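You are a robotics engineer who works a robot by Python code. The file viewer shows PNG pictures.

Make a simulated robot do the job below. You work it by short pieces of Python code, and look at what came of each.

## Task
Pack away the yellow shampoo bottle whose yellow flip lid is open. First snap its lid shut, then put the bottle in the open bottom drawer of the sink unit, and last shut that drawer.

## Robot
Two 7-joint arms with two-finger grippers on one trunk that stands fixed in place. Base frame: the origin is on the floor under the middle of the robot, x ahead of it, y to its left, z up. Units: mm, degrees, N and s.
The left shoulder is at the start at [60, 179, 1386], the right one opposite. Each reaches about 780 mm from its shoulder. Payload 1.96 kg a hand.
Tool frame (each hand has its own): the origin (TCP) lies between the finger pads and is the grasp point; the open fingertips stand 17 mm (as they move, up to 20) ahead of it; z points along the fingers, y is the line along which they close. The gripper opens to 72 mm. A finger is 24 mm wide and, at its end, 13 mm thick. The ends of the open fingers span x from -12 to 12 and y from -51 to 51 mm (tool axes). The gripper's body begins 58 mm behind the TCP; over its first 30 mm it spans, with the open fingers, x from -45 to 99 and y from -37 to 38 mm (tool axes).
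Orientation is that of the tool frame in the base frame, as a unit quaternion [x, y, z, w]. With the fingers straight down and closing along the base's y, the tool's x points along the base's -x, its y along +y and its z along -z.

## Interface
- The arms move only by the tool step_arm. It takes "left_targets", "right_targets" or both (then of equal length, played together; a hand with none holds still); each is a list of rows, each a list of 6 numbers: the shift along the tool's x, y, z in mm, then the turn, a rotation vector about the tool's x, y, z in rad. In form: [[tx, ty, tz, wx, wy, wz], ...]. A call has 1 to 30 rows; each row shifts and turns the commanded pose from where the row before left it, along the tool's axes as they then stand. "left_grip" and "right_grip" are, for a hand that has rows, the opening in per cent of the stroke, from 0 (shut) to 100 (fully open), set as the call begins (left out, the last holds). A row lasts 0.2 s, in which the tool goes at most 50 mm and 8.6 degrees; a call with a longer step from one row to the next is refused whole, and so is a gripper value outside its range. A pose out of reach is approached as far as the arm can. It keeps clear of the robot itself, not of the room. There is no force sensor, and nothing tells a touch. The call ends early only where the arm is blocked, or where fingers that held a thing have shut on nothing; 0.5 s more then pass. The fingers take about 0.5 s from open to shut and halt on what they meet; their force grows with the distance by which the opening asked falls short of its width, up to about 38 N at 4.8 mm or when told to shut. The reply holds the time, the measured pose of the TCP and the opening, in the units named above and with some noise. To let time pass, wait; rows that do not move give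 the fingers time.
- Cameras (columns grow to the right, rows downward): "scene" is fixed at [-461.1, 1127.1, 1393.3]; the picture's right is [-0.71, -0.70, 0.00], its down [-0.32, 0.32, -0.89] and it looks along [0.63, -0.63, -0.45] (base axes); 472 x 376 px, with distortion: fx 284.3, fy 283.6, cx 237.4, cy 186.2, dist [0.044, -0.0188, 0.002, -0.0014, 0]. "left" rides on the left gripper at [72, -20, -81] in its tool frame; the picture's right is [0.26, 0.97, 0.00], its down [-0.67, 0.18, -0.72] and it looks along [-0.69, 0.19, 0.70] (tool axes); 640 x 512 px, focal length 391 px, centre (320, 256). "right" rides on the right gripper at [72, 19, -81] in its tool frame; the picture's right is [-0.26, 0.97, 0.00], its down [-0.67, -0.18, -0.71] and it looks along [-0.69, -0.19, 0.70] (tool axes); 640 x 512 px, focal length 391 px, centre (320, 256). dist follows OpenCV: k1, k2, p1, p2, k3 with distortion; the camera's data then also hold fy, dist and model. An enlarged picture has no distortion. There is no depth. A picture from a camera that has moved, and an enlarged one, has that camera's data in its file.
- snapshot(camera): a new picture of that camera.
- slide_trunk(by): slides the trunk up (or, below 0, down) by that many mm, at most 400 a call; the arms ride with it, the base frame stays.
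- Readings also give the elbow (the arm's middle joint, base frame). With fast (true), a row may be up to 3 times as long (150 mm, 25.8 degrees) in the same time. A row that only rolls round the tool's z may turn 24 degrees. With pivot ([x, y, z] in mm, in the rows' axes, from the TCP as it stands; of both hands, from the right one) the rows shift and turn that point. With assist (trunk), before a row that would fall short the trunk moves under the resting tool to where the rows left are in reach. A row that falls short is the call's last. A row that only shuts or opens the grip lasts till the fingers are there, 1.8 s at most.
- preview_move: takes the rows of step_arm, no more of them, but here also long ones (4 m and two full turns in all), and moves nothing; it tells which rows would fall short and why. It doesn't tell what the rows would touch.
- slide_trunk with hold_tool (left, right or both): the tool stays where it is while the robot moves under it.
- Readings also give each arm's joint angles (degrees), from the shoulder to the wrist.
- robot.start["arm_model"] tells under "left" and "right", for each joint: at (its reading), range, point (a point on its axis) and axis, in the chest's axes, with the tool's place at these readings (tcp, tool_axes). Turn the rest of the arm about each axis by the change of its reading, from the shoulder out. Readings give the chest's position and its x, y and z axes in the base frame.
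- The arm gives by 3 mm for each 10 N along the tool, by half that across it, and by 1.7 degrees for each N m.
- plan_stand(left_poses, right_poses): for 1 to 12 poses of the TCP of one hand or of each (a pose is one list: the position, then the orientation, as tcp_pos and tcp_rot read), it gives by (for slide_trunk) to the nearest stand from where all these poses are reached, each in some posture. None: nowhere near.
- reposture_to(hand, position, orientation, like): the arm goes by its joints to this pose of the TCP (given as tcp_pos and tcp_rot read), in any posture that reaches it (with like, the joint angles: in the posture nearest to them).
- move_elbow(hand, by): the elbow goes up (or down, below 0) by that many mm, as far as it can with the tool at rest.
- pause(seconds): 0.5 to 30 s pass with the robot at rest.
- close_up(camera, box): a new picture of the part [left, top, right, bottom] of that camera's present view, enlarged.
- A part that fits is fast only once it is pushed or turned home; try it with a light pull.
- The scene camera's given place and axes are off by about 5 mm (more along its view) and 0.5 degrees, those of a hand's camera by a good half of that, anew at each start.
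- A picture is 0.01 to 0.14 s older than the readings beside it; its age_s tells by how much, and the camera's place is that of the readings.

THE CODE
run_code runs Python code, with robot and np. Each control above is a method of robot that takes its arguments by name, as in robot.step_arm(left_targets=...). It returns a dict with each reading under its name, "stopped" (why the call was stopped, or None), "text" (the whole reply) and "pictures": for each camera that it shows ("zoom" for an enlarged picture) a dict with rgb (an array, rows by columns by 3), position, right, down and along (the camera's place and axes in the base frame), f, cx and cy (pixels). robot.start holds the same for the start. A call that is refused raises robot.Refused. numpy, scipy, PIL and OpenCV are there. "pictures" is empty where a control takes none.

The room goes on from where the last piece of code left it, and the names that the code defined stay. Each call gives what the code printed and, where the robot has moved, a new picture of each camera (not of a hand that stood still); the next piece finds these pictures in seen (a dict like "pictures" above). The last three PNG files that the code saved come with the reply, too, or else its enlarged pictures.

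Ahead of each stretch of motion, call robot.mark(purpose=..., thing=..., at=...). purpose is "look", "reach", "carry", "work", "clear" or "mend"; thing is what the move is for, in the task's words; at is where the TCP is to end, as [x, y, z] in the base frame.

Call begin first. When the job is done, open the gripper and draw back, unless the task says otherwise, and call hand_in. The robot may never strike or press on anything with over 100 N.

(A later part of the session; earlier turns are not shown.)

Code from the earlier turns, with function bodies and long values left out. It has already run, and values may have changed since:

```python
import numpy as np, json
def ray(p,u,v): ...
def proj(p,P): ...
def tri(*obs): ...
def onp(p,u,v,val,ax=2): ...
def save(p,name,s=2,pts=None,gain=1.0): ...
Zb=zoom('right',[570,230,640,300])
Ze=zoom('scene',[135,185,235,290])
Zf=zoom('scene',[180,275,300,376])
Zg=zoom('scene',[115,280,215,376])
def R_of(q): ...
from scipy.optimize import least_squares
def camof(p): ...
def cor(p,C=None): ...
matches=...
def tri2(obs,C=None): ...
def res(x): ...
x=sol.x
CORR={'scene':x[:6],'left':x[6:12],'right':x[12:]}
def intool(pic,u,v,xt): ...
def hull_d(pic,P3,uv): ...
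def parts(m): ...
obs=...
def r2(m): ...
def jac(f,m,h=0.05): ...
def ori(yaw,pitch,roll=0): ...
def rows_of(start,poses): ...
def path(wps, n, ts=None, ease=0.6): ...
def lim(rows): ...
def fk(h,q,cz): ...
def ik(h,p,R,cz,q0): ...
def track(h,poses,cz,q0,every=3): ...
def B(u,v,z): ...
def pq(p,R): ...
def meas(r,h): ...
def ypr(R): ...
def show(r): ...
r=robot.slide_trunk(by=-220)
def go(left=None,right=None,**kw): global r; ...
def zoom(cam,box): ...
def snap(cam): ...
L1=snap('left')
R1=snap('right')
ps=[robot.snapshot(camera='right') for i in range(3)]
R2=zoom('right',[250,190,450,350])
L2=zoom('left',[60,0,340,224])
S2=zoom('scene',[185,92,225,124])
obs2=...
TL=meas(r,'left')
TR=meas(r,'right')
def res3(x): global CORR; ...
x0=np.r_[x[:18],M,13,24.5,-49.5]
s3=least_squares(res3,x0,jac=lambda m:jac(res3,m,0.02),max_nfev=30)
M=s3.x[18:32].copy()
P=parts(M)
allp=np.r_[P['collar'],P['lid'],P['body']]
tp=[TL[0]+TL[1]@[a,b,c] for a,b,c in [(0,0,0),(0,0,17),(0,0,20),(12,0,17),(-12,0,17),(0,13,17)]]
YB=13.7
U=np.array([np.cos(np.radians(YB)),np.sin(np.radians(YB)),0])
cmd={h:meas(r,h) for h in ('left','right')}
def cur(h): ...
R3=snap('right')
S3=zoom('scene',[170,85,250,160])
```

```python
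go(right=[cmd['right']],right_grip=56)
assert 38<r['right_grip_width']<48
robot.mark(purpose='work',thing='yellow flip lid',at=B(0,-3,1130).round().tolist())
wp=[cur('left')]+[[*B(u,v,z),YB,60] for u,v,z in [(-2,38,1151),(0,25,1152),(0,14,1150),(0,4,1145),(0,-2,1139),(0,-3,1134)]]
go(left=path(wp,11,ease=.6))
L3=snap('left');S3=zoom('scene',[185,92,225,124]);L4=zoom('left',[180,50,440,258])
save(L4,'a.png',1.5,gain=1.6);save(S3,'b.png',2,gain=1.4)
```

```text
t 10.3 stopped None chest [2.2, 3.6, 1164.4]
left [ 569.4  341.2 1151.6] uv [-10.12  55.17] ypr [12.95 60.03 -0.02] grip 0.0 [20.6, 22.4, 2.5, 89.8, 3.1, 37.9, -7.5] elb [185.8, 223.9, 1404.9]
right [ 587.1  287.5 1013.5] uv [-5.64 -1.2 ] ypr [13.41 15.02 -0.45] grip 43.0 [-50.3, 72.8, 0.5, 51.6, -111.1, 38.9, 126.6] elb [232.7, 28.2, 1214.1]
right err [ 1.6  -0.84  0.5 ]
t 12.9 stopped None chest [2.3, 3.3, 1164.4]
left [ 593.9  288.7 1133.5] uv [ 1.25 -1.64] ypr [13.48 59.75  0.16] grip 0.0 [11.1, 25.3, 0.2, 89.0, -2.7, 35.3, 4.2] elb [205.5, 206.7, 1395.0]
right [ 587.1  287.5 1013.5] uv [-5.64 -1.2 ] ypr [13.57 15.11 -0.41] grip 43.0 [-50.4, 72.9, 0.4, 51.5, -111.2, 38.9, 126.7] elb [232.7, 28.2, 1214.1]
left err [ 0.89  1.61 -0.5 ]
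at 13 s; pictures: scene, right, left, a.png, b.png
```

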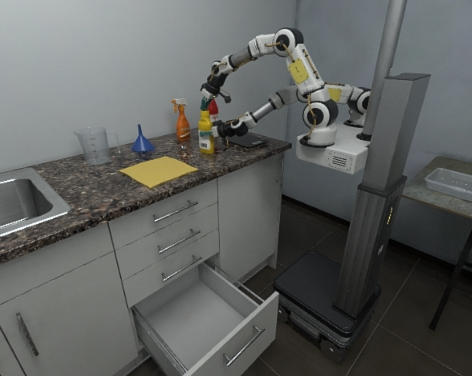

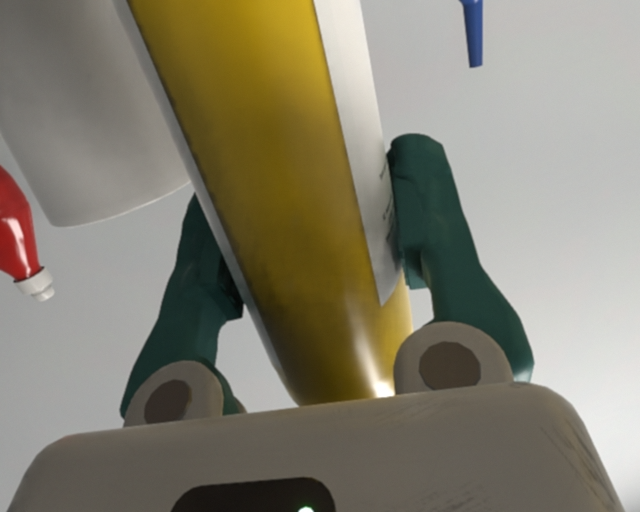

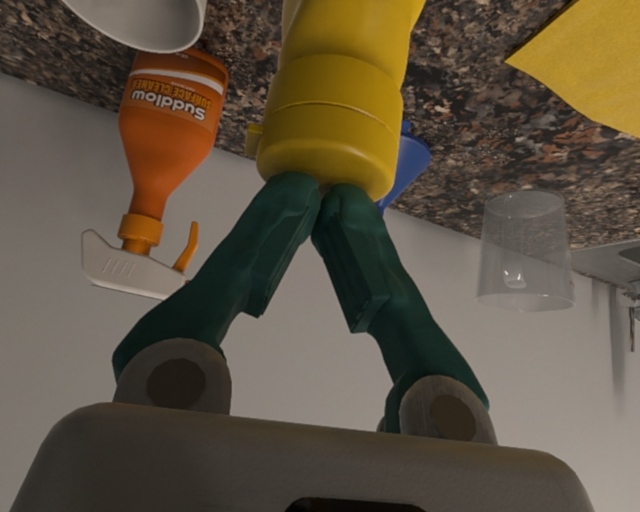

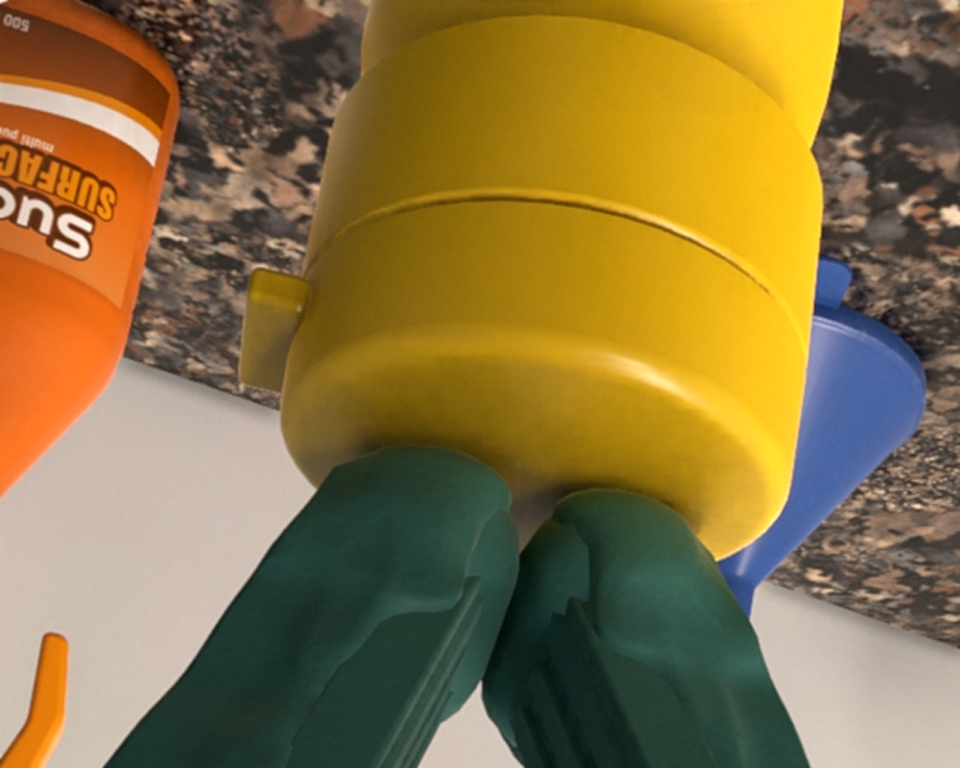

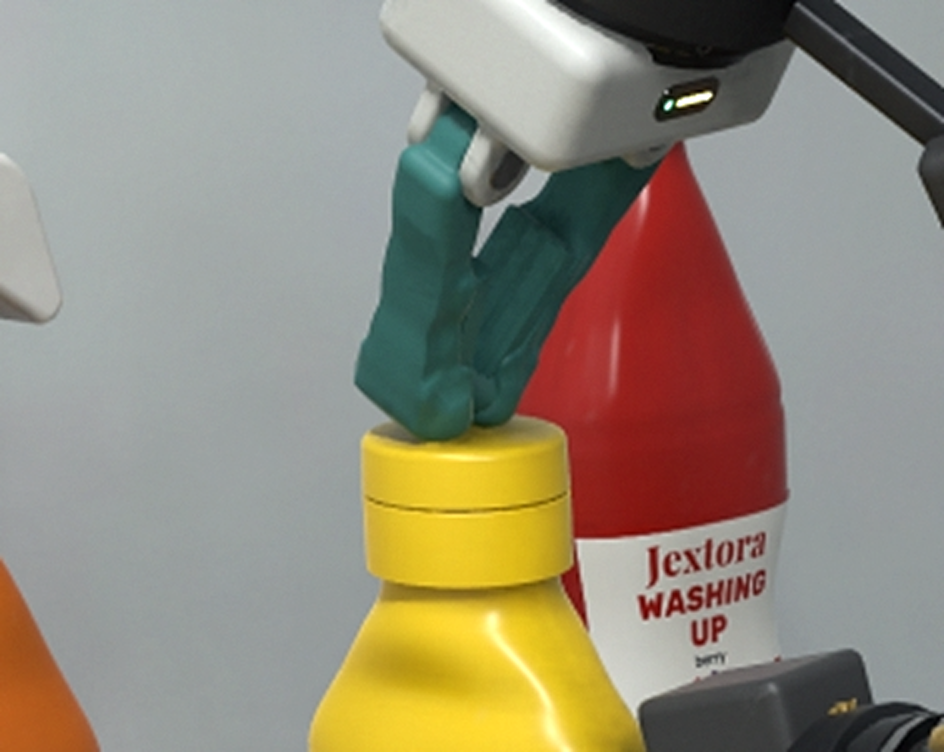

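```python
robot.mark(purpose='work',thing='yellow flip lid',at=B(0,-3,1128).round().tolist())
go(left=[(B(-0.3,-3,1131),ori(YB,60)),(B(-0.6,-3,1128),ori(YB,60))])
S4=zoom('scene',[185,92,225,124]);L5=zoom('left',[180,50,440,258])
save(L5,'a.png',1.5,gain=1.6);save(S4,'b.png',2,gain=1.4)
```

```text
t 13.6 stopped None chest [1.0, 1.7, 1165.7]
left [ 593.  289. 1133.] uv [ 0.44 -1.14] ypr [13.52 59.13  0.2 ] grip 0.0 [11.3, 25.3, 0.3, 89.3, -2.5, 34.5, 4.0] elb [205.5, 206.7, 1395.0]
right [ 586.6  287.6 1013.4] uv [-6.11 -0.98] ypr [13.5  14.87 -0.53] grip 43.0 [-50.3, 73.3, 0.5, 51.0, -110.9, 38.9, 126.1] elb [231.5, 28.0, 1211.6]
left err [0.57 2.06 5.  ]
at 14 s; pictures: scene, a.png, b.png
```

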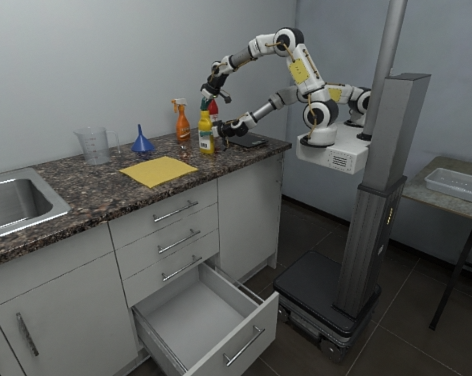

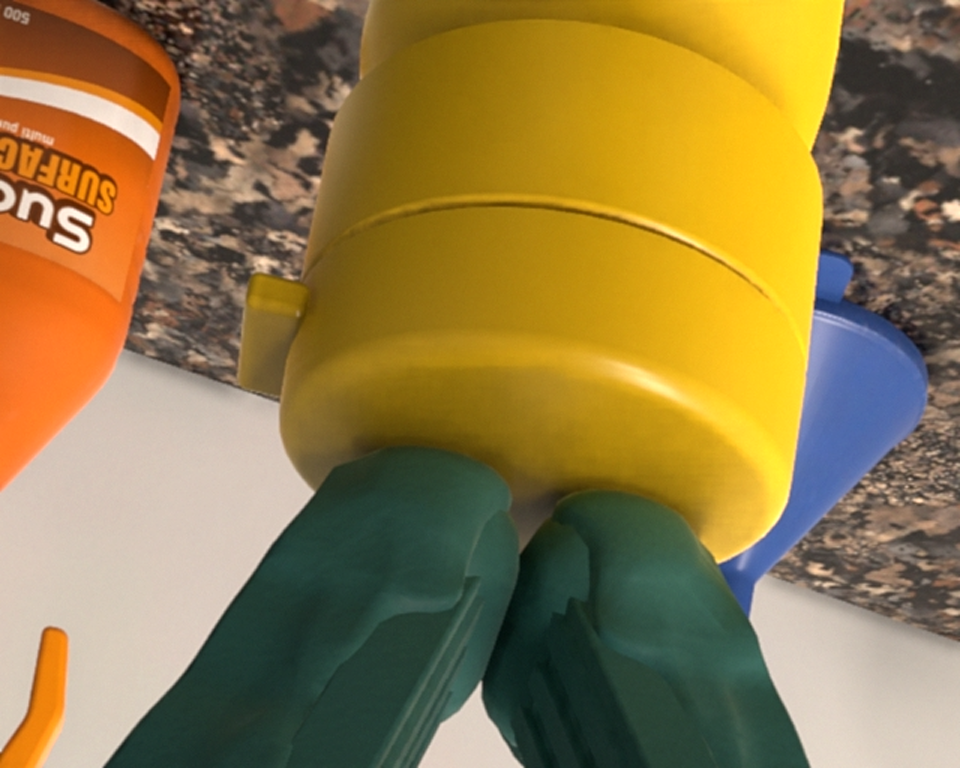

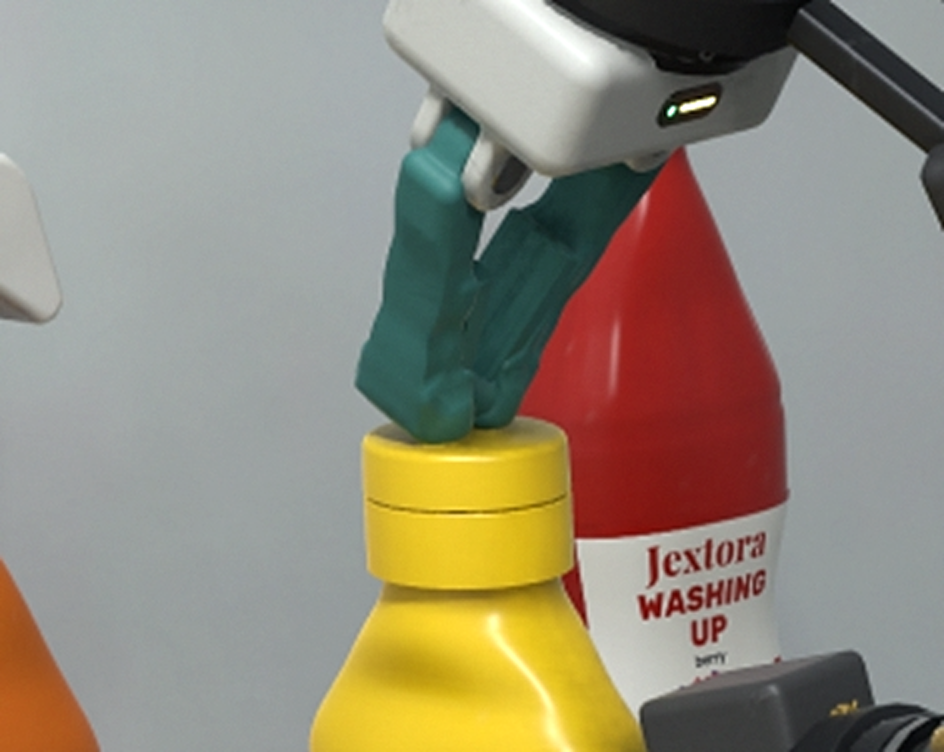

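```python
robot.mark(purpose='clear',thing='yellow flip lid',at=B(-14,-1,1143).round().tolist())
go(left=[(B(-1,-3,1136),ori(YB,60)),(B(-7,-2,1142),ori(YB,58)),(B(-14,-1,1143),ori(YB,56))])
S5=zoom('scene',[185,92,225,124]);L6=zoom('left',[180,50,440,258])
save(L6,'a.png',1.5,gain=1.6);save(S5,'b.png',2,gain=1.4)
X=416
print([onp(cor(Ze),u/2,v/2,X,0) for u,v in [(715,478),(30,686)]], onp(cor(Zg),182/2,222/2,X,0),onp(cor(Zg),263/2,591/2,X,0))
zt=onp(cor(Ze),715/2,478/2,X,0)[2]-3;F=cor(Zf)
c=onp(F,767/2,140/2,zt);print('front top right outer',c,'inner',onp(F,745/2,124/2,zt),'bottom',onp(F,738/2,476/2,c[0],0))
print('feet',onp(F,576/2,381/2,c[0],0),onp(F,350/2,592/2,c[0],0))
print('bar ends',onp(F,654/2,402/2,c[0]-37,0),onp(F,376/2,677/2,c[0]-37,0))
for y in (410,420,430):
    print(y,'floor corner',onp(F,160/2,38/2,y,1),onp(F,510/2,326/2,y,1),'side top',onp(F,296/2,0,y,1),onp(F,608/2,241/2,y,1), 'rail',onp(F,655/2,200/2,y,1))
    print('  left: rail',onp(cor(Zg),640/2,715/2,1240-y,1),'side top inner',onp(cor(Zg),625/2,735/2,1240-y,1))
```

```text
t 15.5 stopped None chest [2.2, 1.6, 1166.0]
left [ 577.6  286.8 1144.7] uv [-15.04   0.37] ypr [13.98 55.78  0.14] grip 0.0 [10.7, 19.7, -0.4, 96.4, -3.3, 29.6, 5.2] elb [181.1, 202.4, 1407.4]
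right [ 587.   288.  1013.6] uv [-5.62 -0.69] ypr [13.42 15.11 -0.44] grip 43.0 [-50.4, 73.0, 0.5, 51.3, -111.0, 38.9, 126.3] elb [230.4, 29.4, 1211.2]
left err [-1.34  1.09  1.7 ]
[array([416. , 382. , 446.8]), array([416. , 860.6, 588.1])] [416.  861.6 447. ] [416.  865.2 158.2]
front top right outer [ 38.6 381.2 443.8] inner [ 54.4 380.8 443.8] bottom [ 38.6 379.4 157.4]
feet [ 38.6 537.9 390.4] [ 38.6 698.2 390.5]
bar ends [  1.6 518.9 391. ] [  1.6 716.3 388.4]
410 floor corner [568.7 410.  168.2] [203.3 410.  173.4] side top [406.5 410.  316.6] [125.  410.  316.5] rail [ 91.8 410.  377.5]
  left: rail [ 81.6 830.  399.4] side top inner [ 96.8 830.  367. ]
420 floor corner [554.5 420.  185.2] [194.1 420.  190.3] side top [394.5 420.  331.5] [117.  420.  331.5] rail [ 84.2 420.  391.7]
  left: rail [ 99.6 820.  366.1] side top inner [115.3 820.  332.6]
430 floor corner [540.2 430.  202.3] [184.9 430.  207.3] side top [382.5 430.  346.5] [108.9 430.  346.5] rail [ 76.6 430.  405.8]
  left: rail [117.6 810.  332.8] side top inner [133.8 810.  298.2]
at 15 s; pictures: scene, left, a.png, b.png
```

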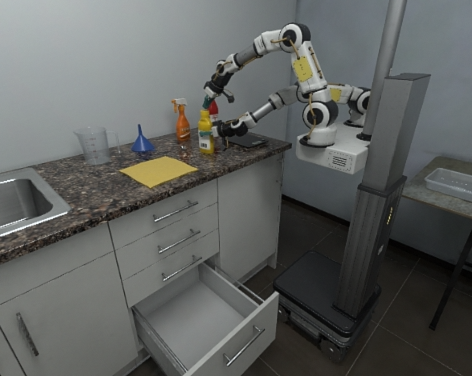

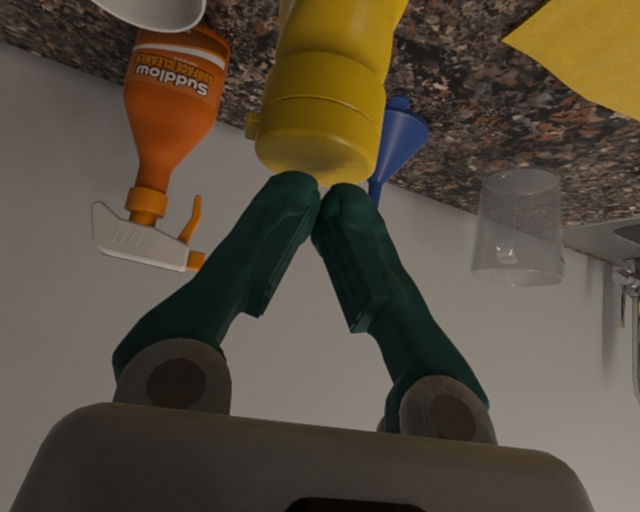

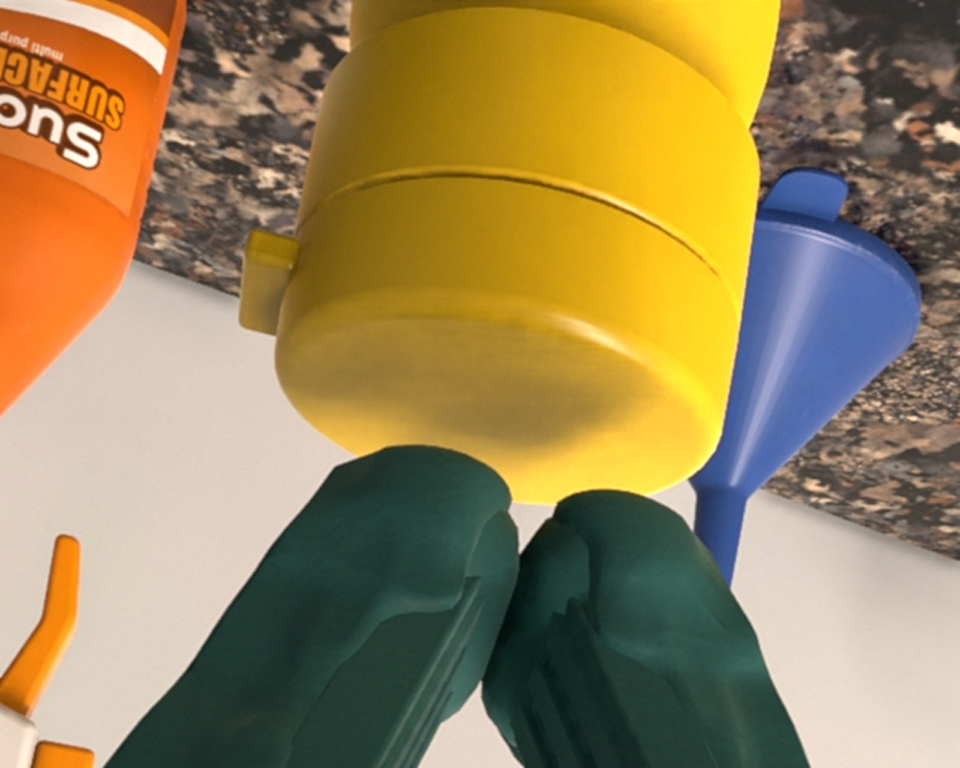

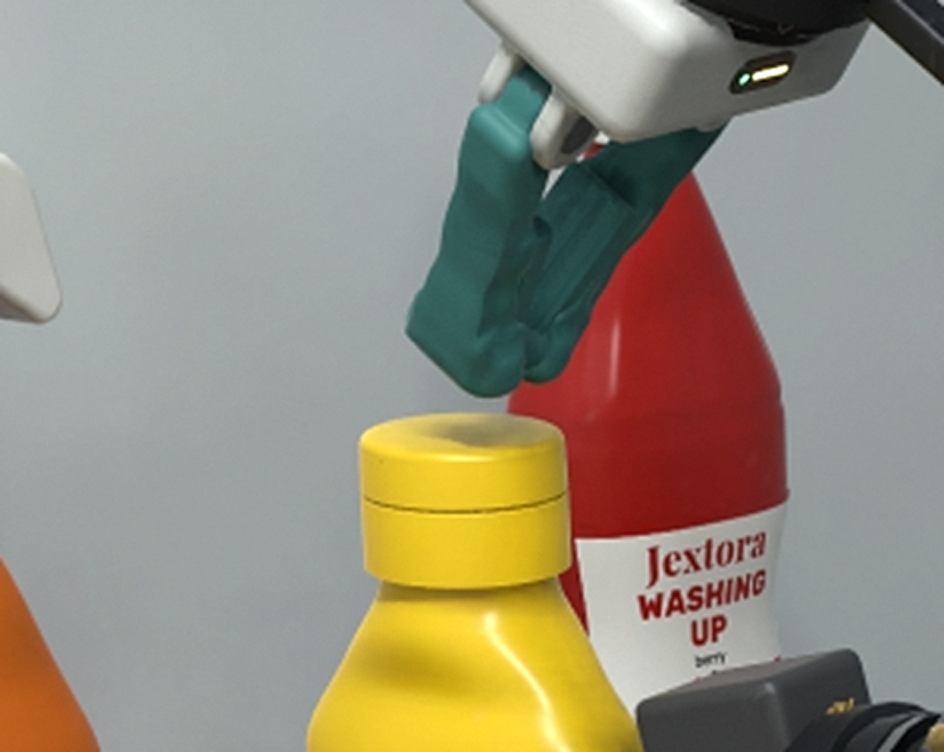

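```python
cmd={h:meas(r,h) for h in ('left','right')}
cz=1165
pr=path([cur('right'),[*B(-80,-1,1027),16,17],[*B(-160,-40,1045),20,32],[280,70,1085,20,70]],14)
q=track('right',pr,cz,r['right_joint angles'])
G=[*B(-9,0,1046),YB,40]
pl=path([cur('left'),[*B(-34,0,1100),YB,47],[*B(-25,0,1062),YB,41],G],9)
q=track('left',pl,cz,r['left_joint angles'])
pc=path([G,[*B(-22,3,1078),YB,40],[440,450,1090,25,40],[275,620,1085,35,40]],14)
q=track('left',pc,cz,q)
pd=path([[275,620,685,35,40],[275,620,321,35,40]],10);q=track('left',pd,cz-400,q)
ph=path([[275,620,321,35,40,0],[235,592,370,35,40,0],[170,580,500,28,45,15],[0,580,510,8,50,70],[-35,580,440,0,50,90],[2,580,390,0,50,90],[378,580,390,0,50,90]],30,ease=0)
print(ori(0,50,90),ori(0,50,-90))
for sg in (-1,):
    ph=path([[275,620,321,35,40,0],[235,592,370,35,40,0],[170,580,500,28,45,15*sg],[0,580,510,8,50,70*sg],[-35,580,440,0,50,90*sg],[2,580,390,0,50,90*sg],[378,580,390,0,50,90*sg]],30,ease=0)
    track('left',ph,cz-400,q,2)
```

```text
right 0 [ 572.  286. 1016.] [ -51.   70.    0.   56. -113.   40.  129.] 0.0 elb [ 227.   30. 1223.] wr [ 396.  243. 1065.]
right 3 [ 502.  264. 1030.] [ -54.   54.    1.   84. -120.   43.  141.] 0.0 elb [ 199.   16. 1296.] wr [ 331.  212. 1089.]
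right 6 [ 425.  195. 1050.] [ -52.   30.    4.  110. -105.   30.  129.] 0.0 elb [ 161.  -47. 1382.] wr [ 283.  144. 1163.]
right 9 [ 347.  129. 1069.] [-43.  11.  14. 125. -61.  26.  87.] 0.0 elb [ 117. -114. 1424.] wr [ 244.   91. 1222.]
right 12 [ 291.   79. 1083.] [-39.  -2.  16. 133. -23.  32.  53.] 0.0 elb [  73. -156. 1436.] wr [ 223.   55. 1256.]
right 13 [ 280.   70. 1085.] [-40.  -4.  15. 134. -18.  35.  48.] 0.0 elb [  65. -163. 1437.] wr [ 220.   48. 1262.]
left 0 [ 573.  286. 1139.] [11. 19. -0. 99. -3. 26.  5.] 0.0 elb [ 180.  202. 1409.] wr [ 467.  259. 1292.]
left 3 [ 559.  282. 1103.] [  8.  18.  -4. 111.  -5.   9.   8.] 0.0 elb [ 176.  197. 1411.] wr [ 436.  252. 1241.]
left 6 [ 570.  285. 1059.] [  3.  26.  -9. 114.  -4.  -8.   8.] 0.0 elb [ 207.  192. 1395.] wr [ 431.  251. 1181.]
left 8 [ 584.  288. 1046.] [  4.  30.  -8. 111.  -4. -10.   9.] 0.0 elb [ 223.  194. 1383.] wr [ 444.  254. 1167.]
left 0 [ 577.  288. 1067.] [  4.  26.  -8. 112.  -4.  -7.   9.] 0.0 elb [ 207.  194. 1394.] wr [ 437.  254. 1187.]
left 3 [ 528.  325. 1086.] [ 15.  16.  -3. 121. -12.  -8.  11.] 0.0 elb [ 165.  209. 1415.] wr [ 390.  284. 1207.]
left 6 [ 442.  448. 1090.] [ 55.  13.  16. 126. -51. -11.  39.] 0.0 elb [ 122.  250. 1421.] wr [ 311.  387. 1211.]
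left 9 [ 355.  542. 1089.] [ 70.  15.  12. 124. -81. -20.  59.] 0.0 elb [ 101.  271. 1418.] wr [ 231.  468. 1210.]
left 12 [ 288.  608. 1086.] [ 77.  20.   5. 117. -93. -27.  65.] 0.0 elb [  90.  298. 1409.] wr [ 169.  526. 1207.]
left 13 [ 275.  620. 1085.] [ 78.  21.   4. 115. -94. -28.  66.] 0.0 elb [  88.  304. 1406.] wr [ 157.  537. 1206.]
left 0 [275. 620. 664.] [ 79.  24.   4. 115. -88. -28.  59.] 0.0 elb [ 90. 316. 999.] wr [157. 537. 785.]
left 3 [275. 620. 550.] [ 77.  43.   2. 112. -62. -33.  28.] 0.0 elb [110. 382. 940.] wr [157. 537. 671.]
left 6 [275. 620. 412.] [ 74.  69.  -0.  97. -49. -41.  14.] 0.0 elb [131. 434. 829.] wr [157. 537. 533.]
left 9 [275. 620. 321.] [ 74.  88.  -1.  80. -48. -41.  12.] 0.0 elb [133. 440. 740.] wr [157. 537. 442.]
[[-0.    0.77  0.64]
 [ 1.    0.    0.  ]
 [-0.    0.64 -0.77]] [[-0.   -0.77  0.64]
 [-1.    0.    0.  ]
 [-0.   -0.64 -0.77]]
left 0 [252. 602. 346.] [ 76.  81.  -2.  91. -47. -46.   9.] 0.0 elb [126. 443. 773.] wr [134. 519. 467.]
left 2 [215. 586. 413.] [ 79.  66.  -4. 108. -53. -48.  12.] 0.0 elb [107. 436. 843.] wr [ 97. 507. 536.]
left 4 [183. 581. 489.] [ 82.  50.  -8. 117. -71. -45.  32.] 0.0 elb [ 89. 405. 915.] wr [ 65. 514. 620.]
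left 6 [147. 580. 503.] [ 84.  47. -11. 116. -84. -48.  47.] 0.0 elb [ 76. 400. 924.] wr [ 29. 524. 638.]
left 8 [107. 580. 506.] [ 87.  48. -16. 113. -94. -52.  61.] 0.0 elb [ 64. 402. 921.] wr [-11. 534. 645.]
left 10 [ 66. 580. 508.] [  89.   50.  -20.  108. -102.  -58.   74.] 0.0 elb [ 52. 407. 914.] wr [-52. 544. 650.]
left 12 [ 29. 580. 510.] [  91.   53.  -24.  103. -107.  -64.   87.] 0.0 elb [ 41. 413. 902.] wr [-90. 554. 653.]
left 14 [ -1. 580. 510.] [  93.   56.  -27.   97. -112.  -70.   97.] 0.0 elb [ 31. 420. 889.] wr [-121.  564.  654.]
left 16 [-28. 580. 475.] [  97.   66.  -28.   87. -113.  -74.  108.] 0.0 elb [ 14. 434. 848.] wr [-148.  576.  619.]
left 18 [-24. 580. 414.] [  98.   77.  -26.   78. -111.  -72.  111.] 0.0 elb [  6. 444. 798.] wr [-145.  580.  557.]
left 20 [ 31. 580. 390.] [  94.   77.  -22.   82. -107.  -65.  110.] 0.0 elb [ 31. 448. 793.] wr [-90. 580. 534.]
left 22 [ 92. 580. 390.] [  88.   75.  -18.   87. -104.  -60.  111.] 0.0 elb [ 61. 448. 805.] wr [-29. 580. 534.]
left 24 [161. 580. 390.] [  81.   73.  -14.   90. -100.  -54.  114.] 0.0 elb [ 94. 445. 813.] wr [ 40. 580. 534.]
left 26 [240. 580. 390.] [ 74.  72.  -9.  89. -96. -48. 119.] 0.0 elb [130. 437. 815.] wr [119. 580. 534.]
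left 28 [329. 580. 390.] [ 65.  74.  -6.  82. -94. -42. 128.] 0.0 elb [170. 425. 805.] wr [208. 580. 534.]
left 29 [378. 580. 390.] [ 60.  77.  -5.  76. -95. -39. 135.] 0.0 elb [192. 415. 794.] wr [257. 580. 534.]
at 15 s; pictures: none, as the robot has not moved
```

```python
robot.mark(purpose='clear',thing='yellow shampoo bottle',at=[285,60,1085])
go(left=[cmd['left']],right=[cmd['right']],left_grip=100,right_grip=100)
assert r['right_grip_width']>68
pr=path([cur('right'),[*B(-80,-1,1027),16,17],[*B(-160,-45,1045),20,32],[285,60,1085,20,70]],13)
pl=path([cur('left'),[*B(-32,0,1102),YB,47],[*B(-24,0,1063),YB,41],G],8)
pl=[cmd['left']]*6+pl;pr=pr+[pr[-1]]
def hand_pts(p,R,sy):
    s=[((0,0,z),48) for z in (-80,-120,-160,-190)]+[((0,y,z),14) for y in(-42,42) for z in (5,-25)]+[((84,sy*22,-90),27)]
    return [(p+R@np.array(a),b) for a,b in s]
print([round(min(np.linalg.norm(a-b)-ra-rb for a,ra in hand_pts(*l,-1) for b,rb in hand_pts(*q,1))) for l,q in zip(pl,pr)])
print(lim(rows_of(cmd['right'],pr)),lim(rows_of(cmd['left'],pl)))
pv=robot.preview_move(left_targets=rows_of(cmd['left'],pl),right_targets=rows_of(cmd['right'],pr))['text'];print(pv)
```

```text
t 16.7 stopped None chest [1.8, 1.5, 1166.0]
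left [ 577.6  286.7 1144.7] uv [-15.06   0.28] ypr [13.84 55.9   0.08] grip 71.6 [10.8, 19.8, -0.3, 96.1, -3.1, 29.9, 5.0] elb [181.8, 202.5, 1405.5]
right [ 585.4  287.  1014.7] uv [-7.41 -1.28] ypr [13.46 14.83 -0.21] grip 71.7 [-50.4, 73.0, 0.3, 51.4, -111.5, 39.0, 127.1] elb [230.4, 29.4, 1211.2]
left err [ 0.  -0.1  0. ]
right err [-1.6 -1.   1.1]
[48, 49, 50, 46, 46, 57, 68, 84, 94, 114, 142, 156, 172, 177]
(np.float64(39.5), np.float64(7.1)) (np.float64(18.8), np.float64(3.2))
every row is in reach
at 17 s; pictures: scene, right, left
```

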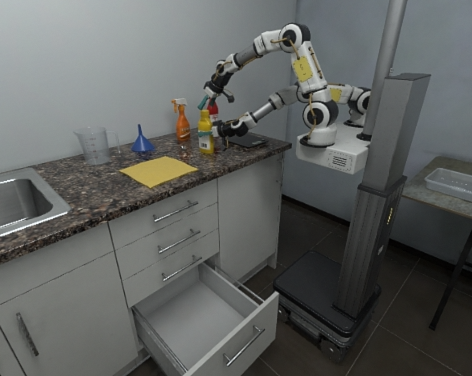

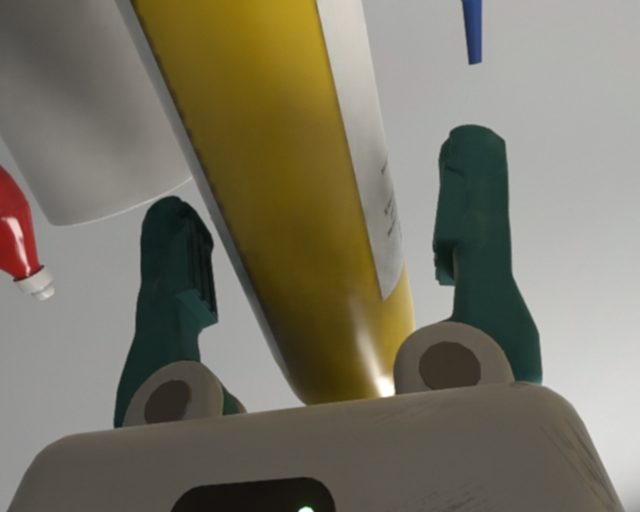

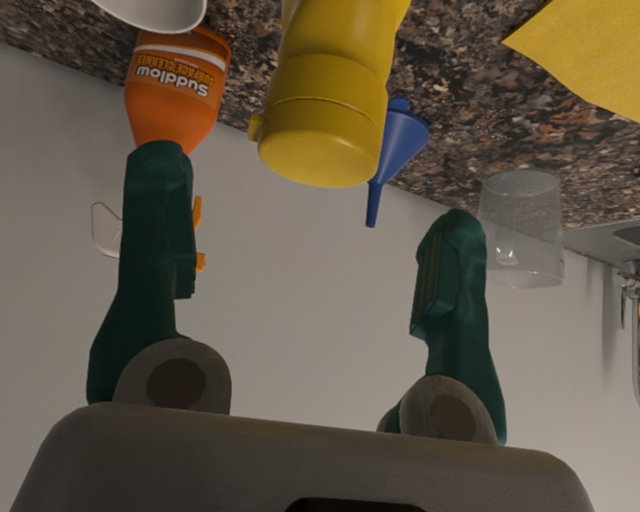

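```python
robot.mark(purpose='reach',thing='yellow shampoo bottle',at=np.round(G[:3]).tolist())
go(left=pl,right=pr)
M[6]=0;P=parts(M);allp=np.r_[P['collar'],P['lid'],P['body']]
L7=snap('left');save(cor(L7),'a.png',1.5,allp)
S3=zoom('scene',[170,85,250,160]);save(S3,'b.png',2,gain=1.3)
```

```text
t 20.8 stopped None chest [0.3, 1.2, 1164.4]
left [ 585.   287.9 1044.7] uv [-7.59 -0.31] ypr [13.5  40.1   0.18] grip 71.6 [2.8, 29.6, -9.4, 110.6, -5.7, -9.9, 10.6] elb [222.5, 189.1, 1383.9]
right [ 284.6   57.5 1083.9] uv [-354.01 -153.01] ypr [20.29 69.71  0.23] grip 71.7 [-40.2, -5.9, 12.0, 136.5, -17.3, 32.9, 45.4] elb [56.3, -169.1, 1437.4]
left err [ 1.44  0.03 -1.3 ]
right err [-0.4 -2.5 -1.1]
at 21 s; pictures: scene, right, left, a.png, b.png
```

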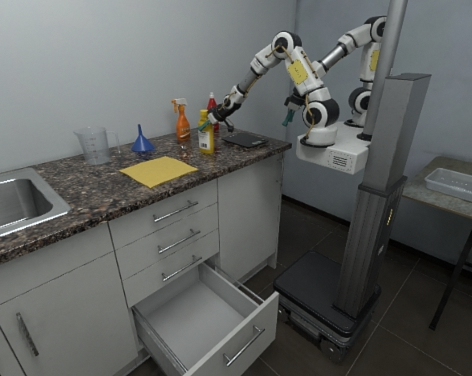

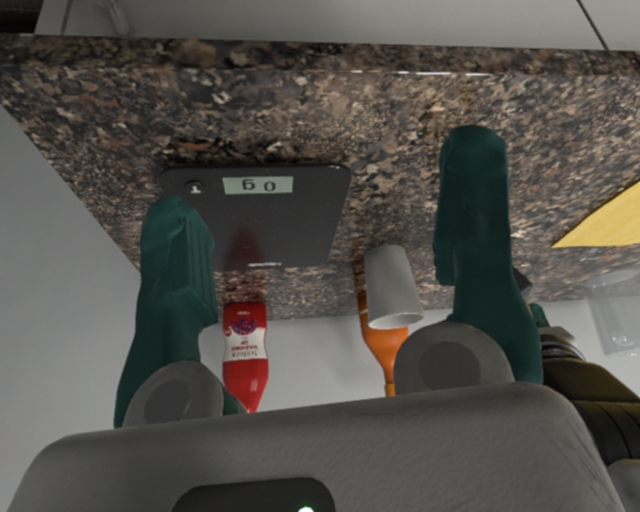

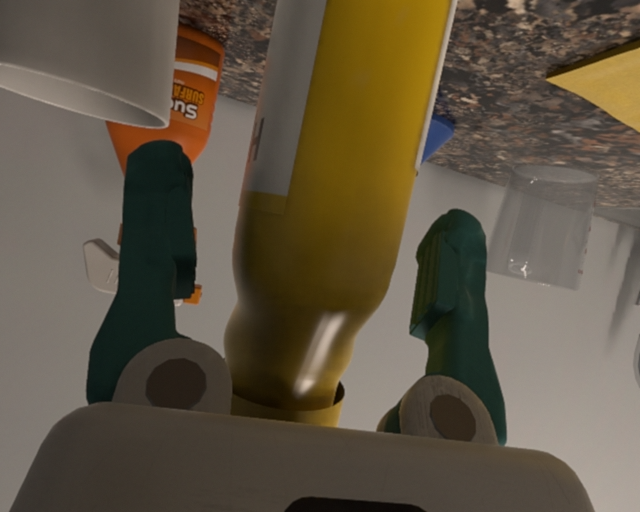

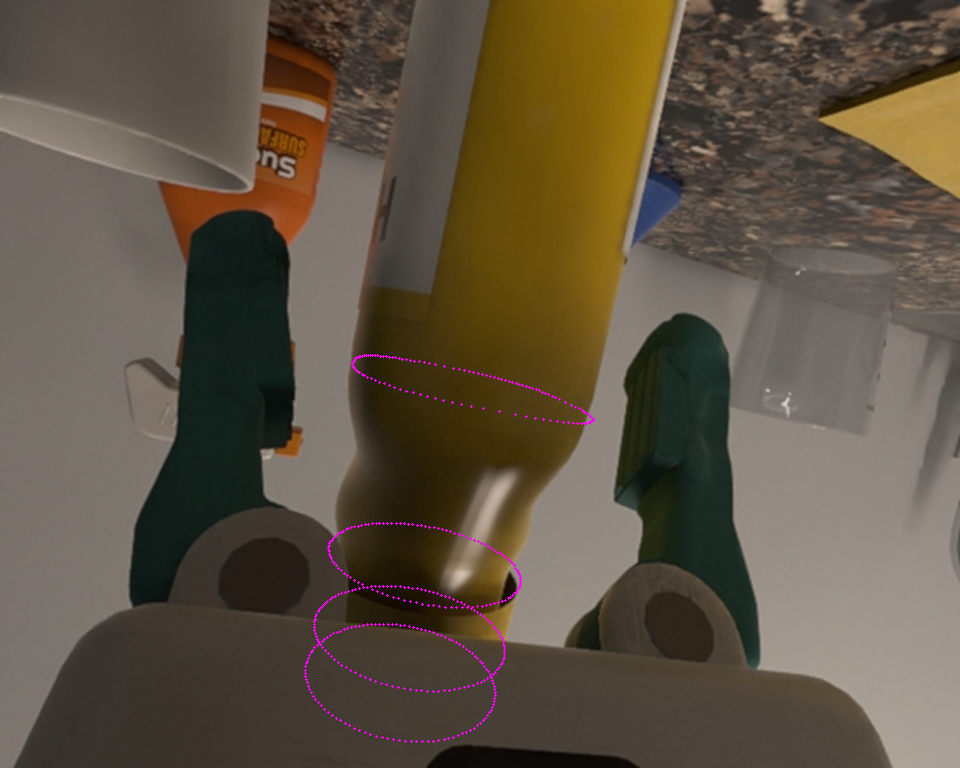

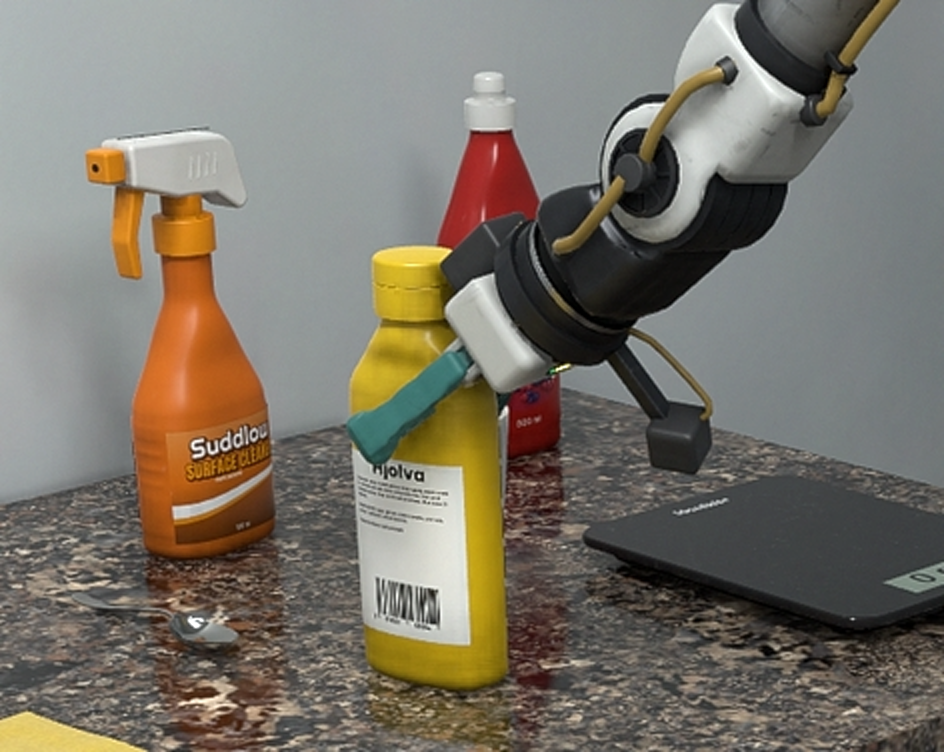

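```python
go(left=[cmd['left']],left_grip=48)
assert 38<r['left_grip_width']<47
GT=meas(r,'left');Lg=snap('left')
cmd['left']=GT
robot.mark(purpose='carry',thing='yellow shampoo bottle',at=[275,620,320])
pc=path([cur('left'),[*B(-12,0,1070),YB,40],[*B(-50,30,1085),15,40],[440,450,1088,24,40],[275,620,1075,33,40]],17,ease=.8)
print(lim(rows_of(cmd['left'],pc)));pv=robot.preview_move(left_targets=rows_of(cmd['left'],pc))['text'];print(pv)
assert 'every row' in pv
go(left=pc)
S3=zoom('scene',[110,70,270,230]);save(S3,'b.png',2,gain=1.3);save(Lg,'a.png',1)
```

```text
t 21.6 stopped None chest [0.3, 1.0, 1164.4]
left [ 585.3  288.1 1044.6] uv [-7.25 -0.19] ypr [13.47 40.06  0.07] grip 43.2 [3.1, 29.7, -9.1, 110.5, -5.8, -9.9, 10.7] elb [221.6, 194.0, 1383.1]
right [ 284.7   57.2 1083.1] uv [-353.98 -153.33] ypr [20.29 69.71  0.23] grip 71.7 [-40.2, -5.8, 12.1, 136.6, -17.4, 32.8, 45.5] elb [56.3, -169.1, 1437.4]
left err [ 1.74  0.23 -1.4 ]
(np.float64(41.8), np.float64(2.3))
every row is in reach
t 26.1 stopped None chest [1.2, 2.6, 1165.2]
left [ 275.1  620.5 1075.2] uv [-229.9   396.22] ypr [33.08 40.2  -0.24] grip 43.2 [78.5, 22.3, 3.5, 114.6, -94.2, -30.1, 63.6] elb [88.9, 308.9, 1402.4]
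right [ 283.9   58.9 1081.7] uv [-354.36 -151.48] ypr [20.29 69.71  0.23] grip 71.7 [-40.1, -5.9, 11.9, 136.7, -17.3, 32.7, 45.2] elb [56.3, -169.1, 1437.4]
left err [0.1 0.5 0.2]
at 26 s; pictures: scene, left, b.png, a.png
```

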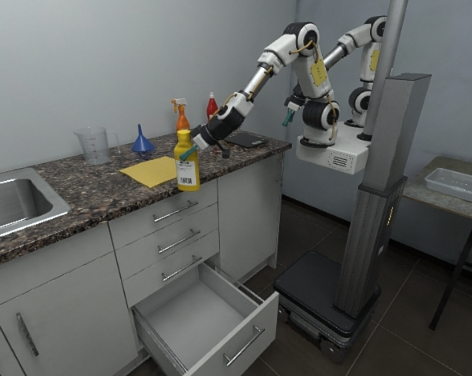

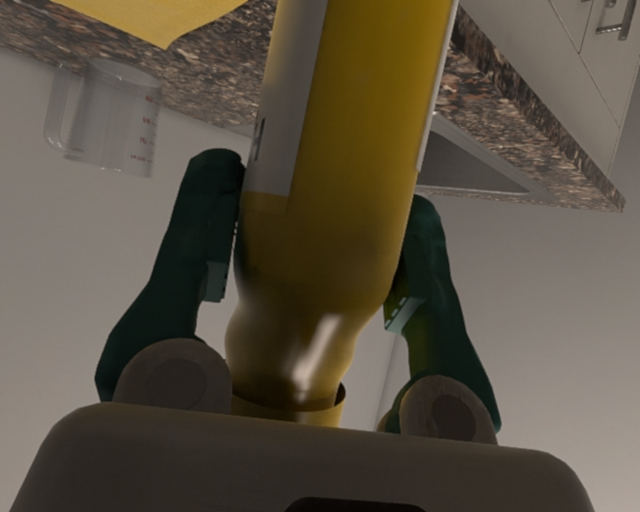

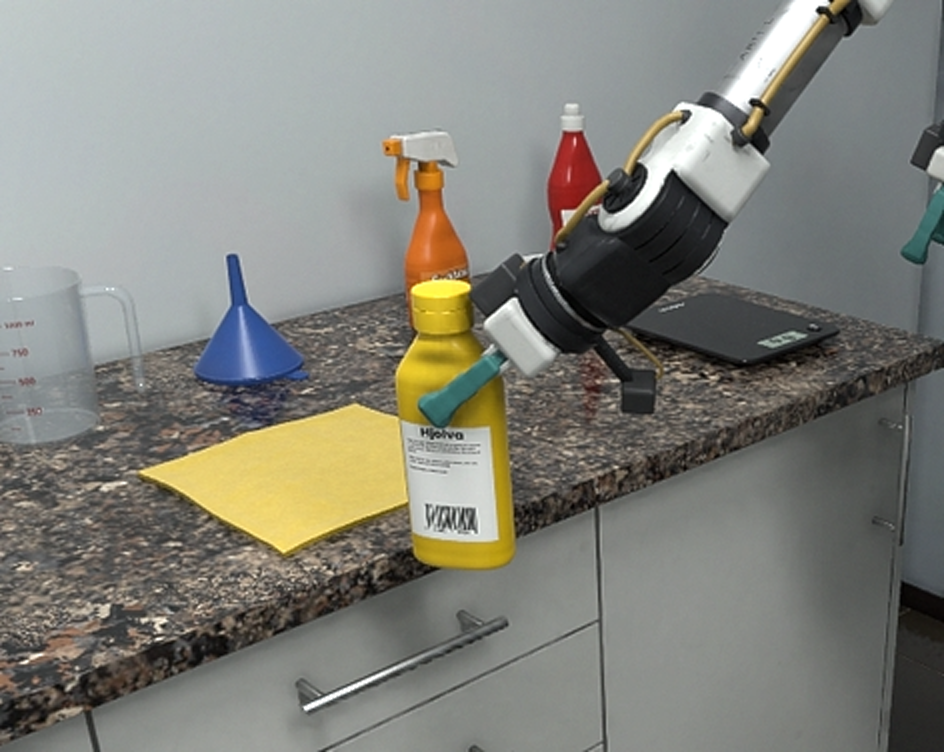

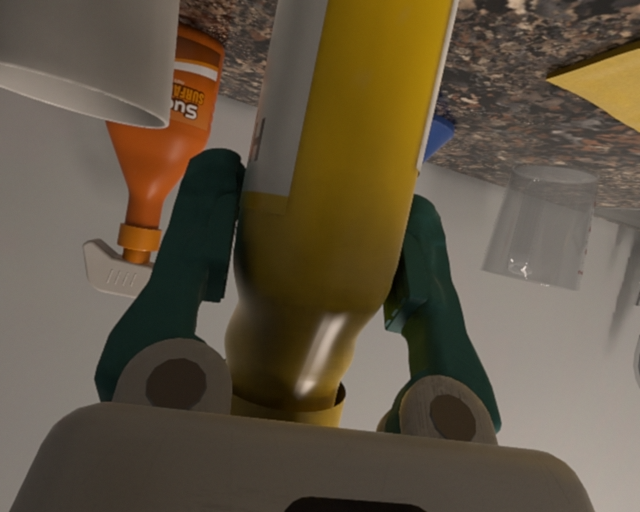

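```python
robot.mark(purpose='carry',thing='yellow shampoo bottle',at=[280,620,320])
r=robot.slide_trunk(by=-400);show(r)
assert not r['stopped']
cmd={h:meas(r,h) for h in ('left','right')}
L8=snap('left');R8=snap('right')
pd=path([cur('left'),[280,620,365,30,40]],11,ease=.8)
print(lim(rows_of(cmd['left'],pd)));pv=robot.preview_move(left_targets=rows_of(cmd['left'],pd))['text'];print(pv)
assert 'every row' in pv
go(left=pd)
L9=snap('left');S9=zoom('scene',[125,230,285,376]);save(S9,'b.png',2,gain=1.4);save(L8,'a.png',1.5,gain=1.5);save(L9,'c.png',1.5,gain=1.5)
```

```text
t 31.6 stopped None chest [0.9, 1.1, 766.6]
left [275.8 618.8 675.4] uv [-229.62  394.4 ] ypr [32.98 40.19 -0.19] grip 43.2 [76.9, 22.2, 1.7, 114.6, -93.6, -30.6, 63.4] elb [91.9, 310.8, 999.9]
right [284.5  58.3 683.3] uv [-353.92 -152.21] ypr [20.29 69.71  0.23] grip 71.7 [-42.2, -5.8, 10.0, 136.5, -17.6, 32.9, 45.5] elb [61.8, -169.6, 1037.5]
(np.float64(39.4), np.float64(0.4))
every row is in reach
t 34.7 stopped None chest [0.9, 1.3, 766.5]
left [279.6 621.  363.8] uv [-225.41  395.64] ypr [30.14 39.72  0.08] grip 43.2 [76.3, 79.5, 0.5, 86.4, -56.7, -41.1, 14.9] elb [123.4, 440.9, 777.3]
right [284.6  58.4 682.9] uv [-353.8  -152.14] ypr [20.29 69.71  0.23] grip 71.7 [-42.2, -5.8, 10.0, 136.6, -17.6, 32.8, 45.6] elb [61.8, -169.6, 1037.5]
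left err [-0.4  1.  -1.2]
at 35 s; pictures: scene, right, left, b.png, a.png, c.png
```

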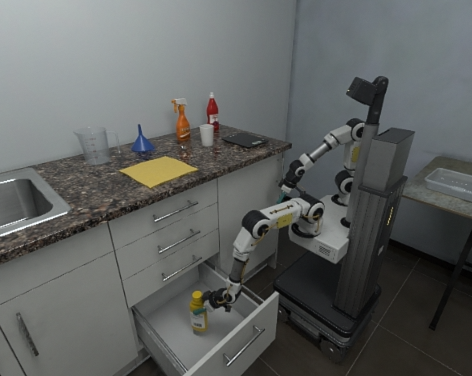

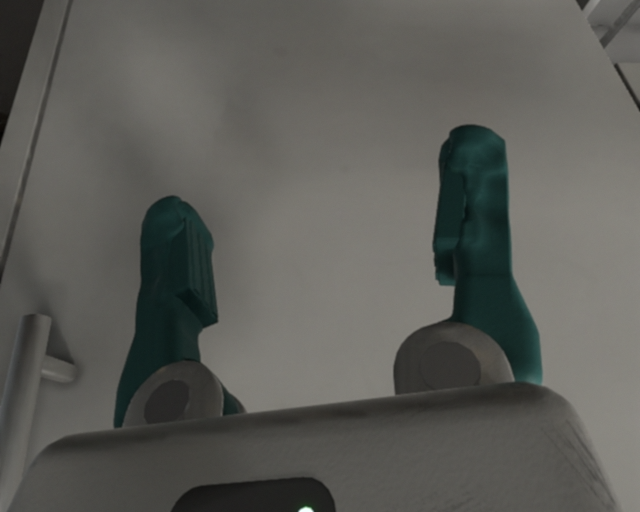

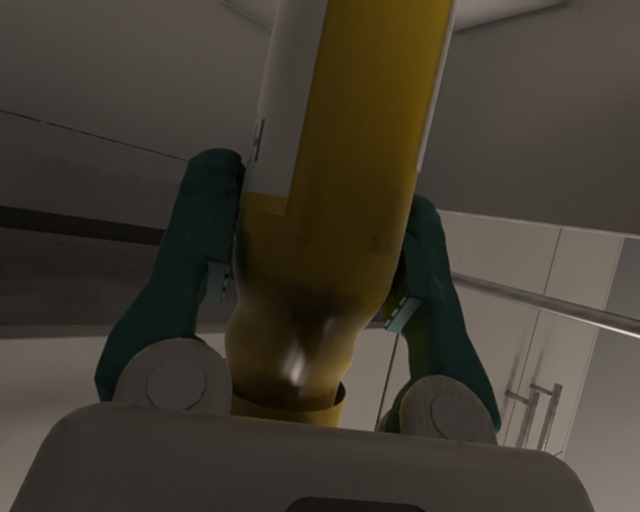

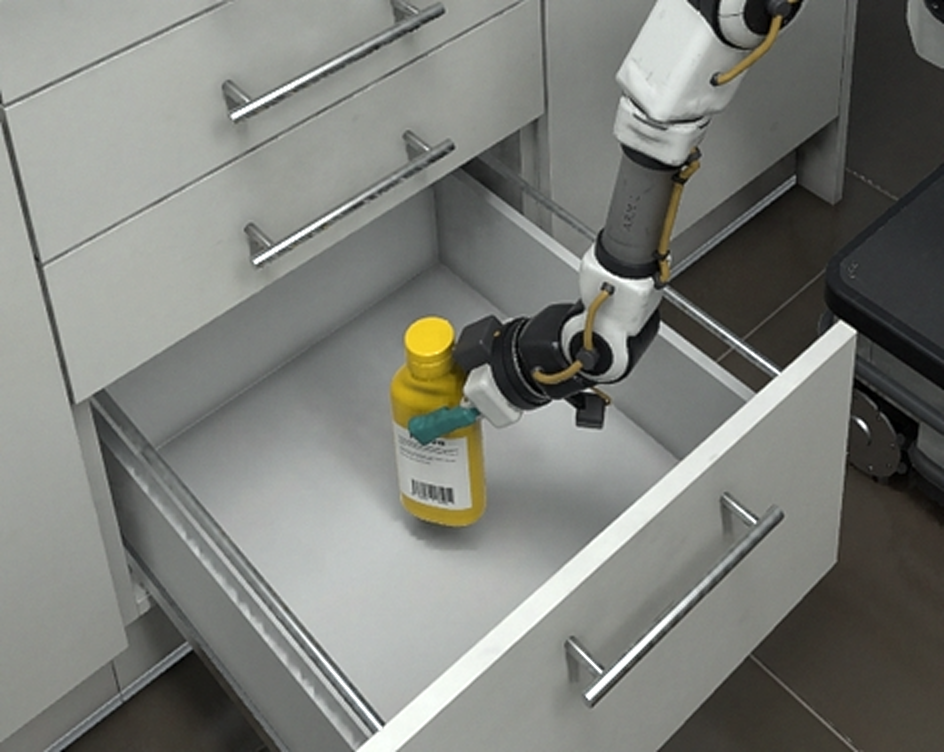

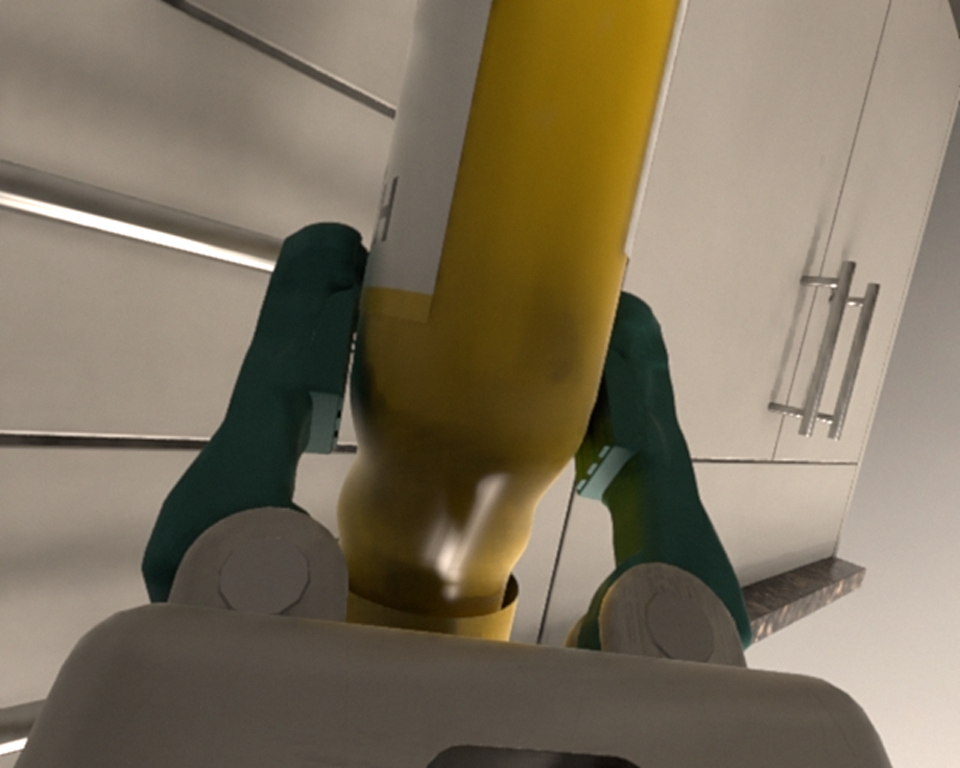

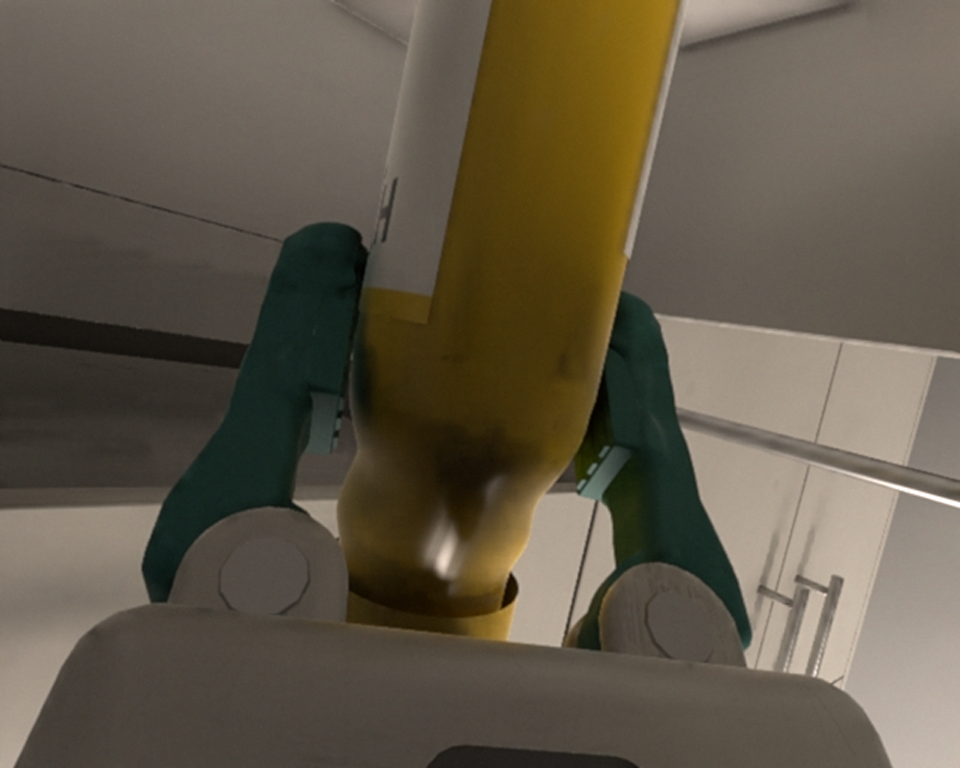

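```python
def line_y(obs):
    A=[];b=[]
    for p,u,v in obs:
        o,d=ray(cor(p),u,v);n=np.array([d[2],-d[0]]);n/=np.linalg.norm(n);A.append(n);b.append(n@o[[0,2]])
    s=np.linalg.lstsq(np.array(A),np.array(b),rcond=None)[0];return s,np.array(A)@s-b
print(line_y([(L9,333/1.5,2/1.5),(L9,404/1.5,44/1.5),(Zg,312/2,287/2),(Zg,738/2,4/2),(Zf,160/2,38/2)]))
for z in (180,185,190,195):
    print(z,onp(cor(L9),684/1.5,50/1.5,z),onp(cor(L9),850/1.5,5/1.5,z),onp(cor(Zf),160/2,38/2,z),onp(cor(Zf),510/2,326/2,z))
print('upper front edge',onp(cor(L9),10/1.5,507/1.5,416,0),onp(cor(L9),330/1.5,500/1.5,416,0))
T=meas(r,'left');loc=(allp-GT[0])@GT[1];now=loc@T[1].T+T[0]
print('bottom z',now[:,2].min())
Sa=zoom('scene',[170,282,240,342]);save(cor(Sa),'a.png',2,now[::2],gain=1.4)
La=zoom('left',[200,0,600,120]);save(La,'b.png',1.5,gain=2)
```

```text
(array([554.7 , 184.86]), array([-0.16,  0.16, -0.02, -0.04,  0.05]))
180 [405.1 828.7 180. ] [321.  827.1 180. ] [558.8 416.9 180. ] [199.7 413.9 180. ]
185 [399.2 820.9 185. ] [317.4 819.3 185. ] [554.7 419.9 185. ] [197.  416.9 185. ]
190 [393.2 813.1 190. ] [313.8 811.6 190. ] [550.5 422.8 190. ] [194.3 419.8 190. ]
195 [387.3 805.2 195. ] [310.2 803.8 195. ] [546.3 425.7 195. ] [191.6 422.8 195. ]
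upper front edge [416.  564.5 441.4] [416.  673.6 441.6]
bottom z 231.6968218756794
at 35 s; pictures: a.png, b.png
```

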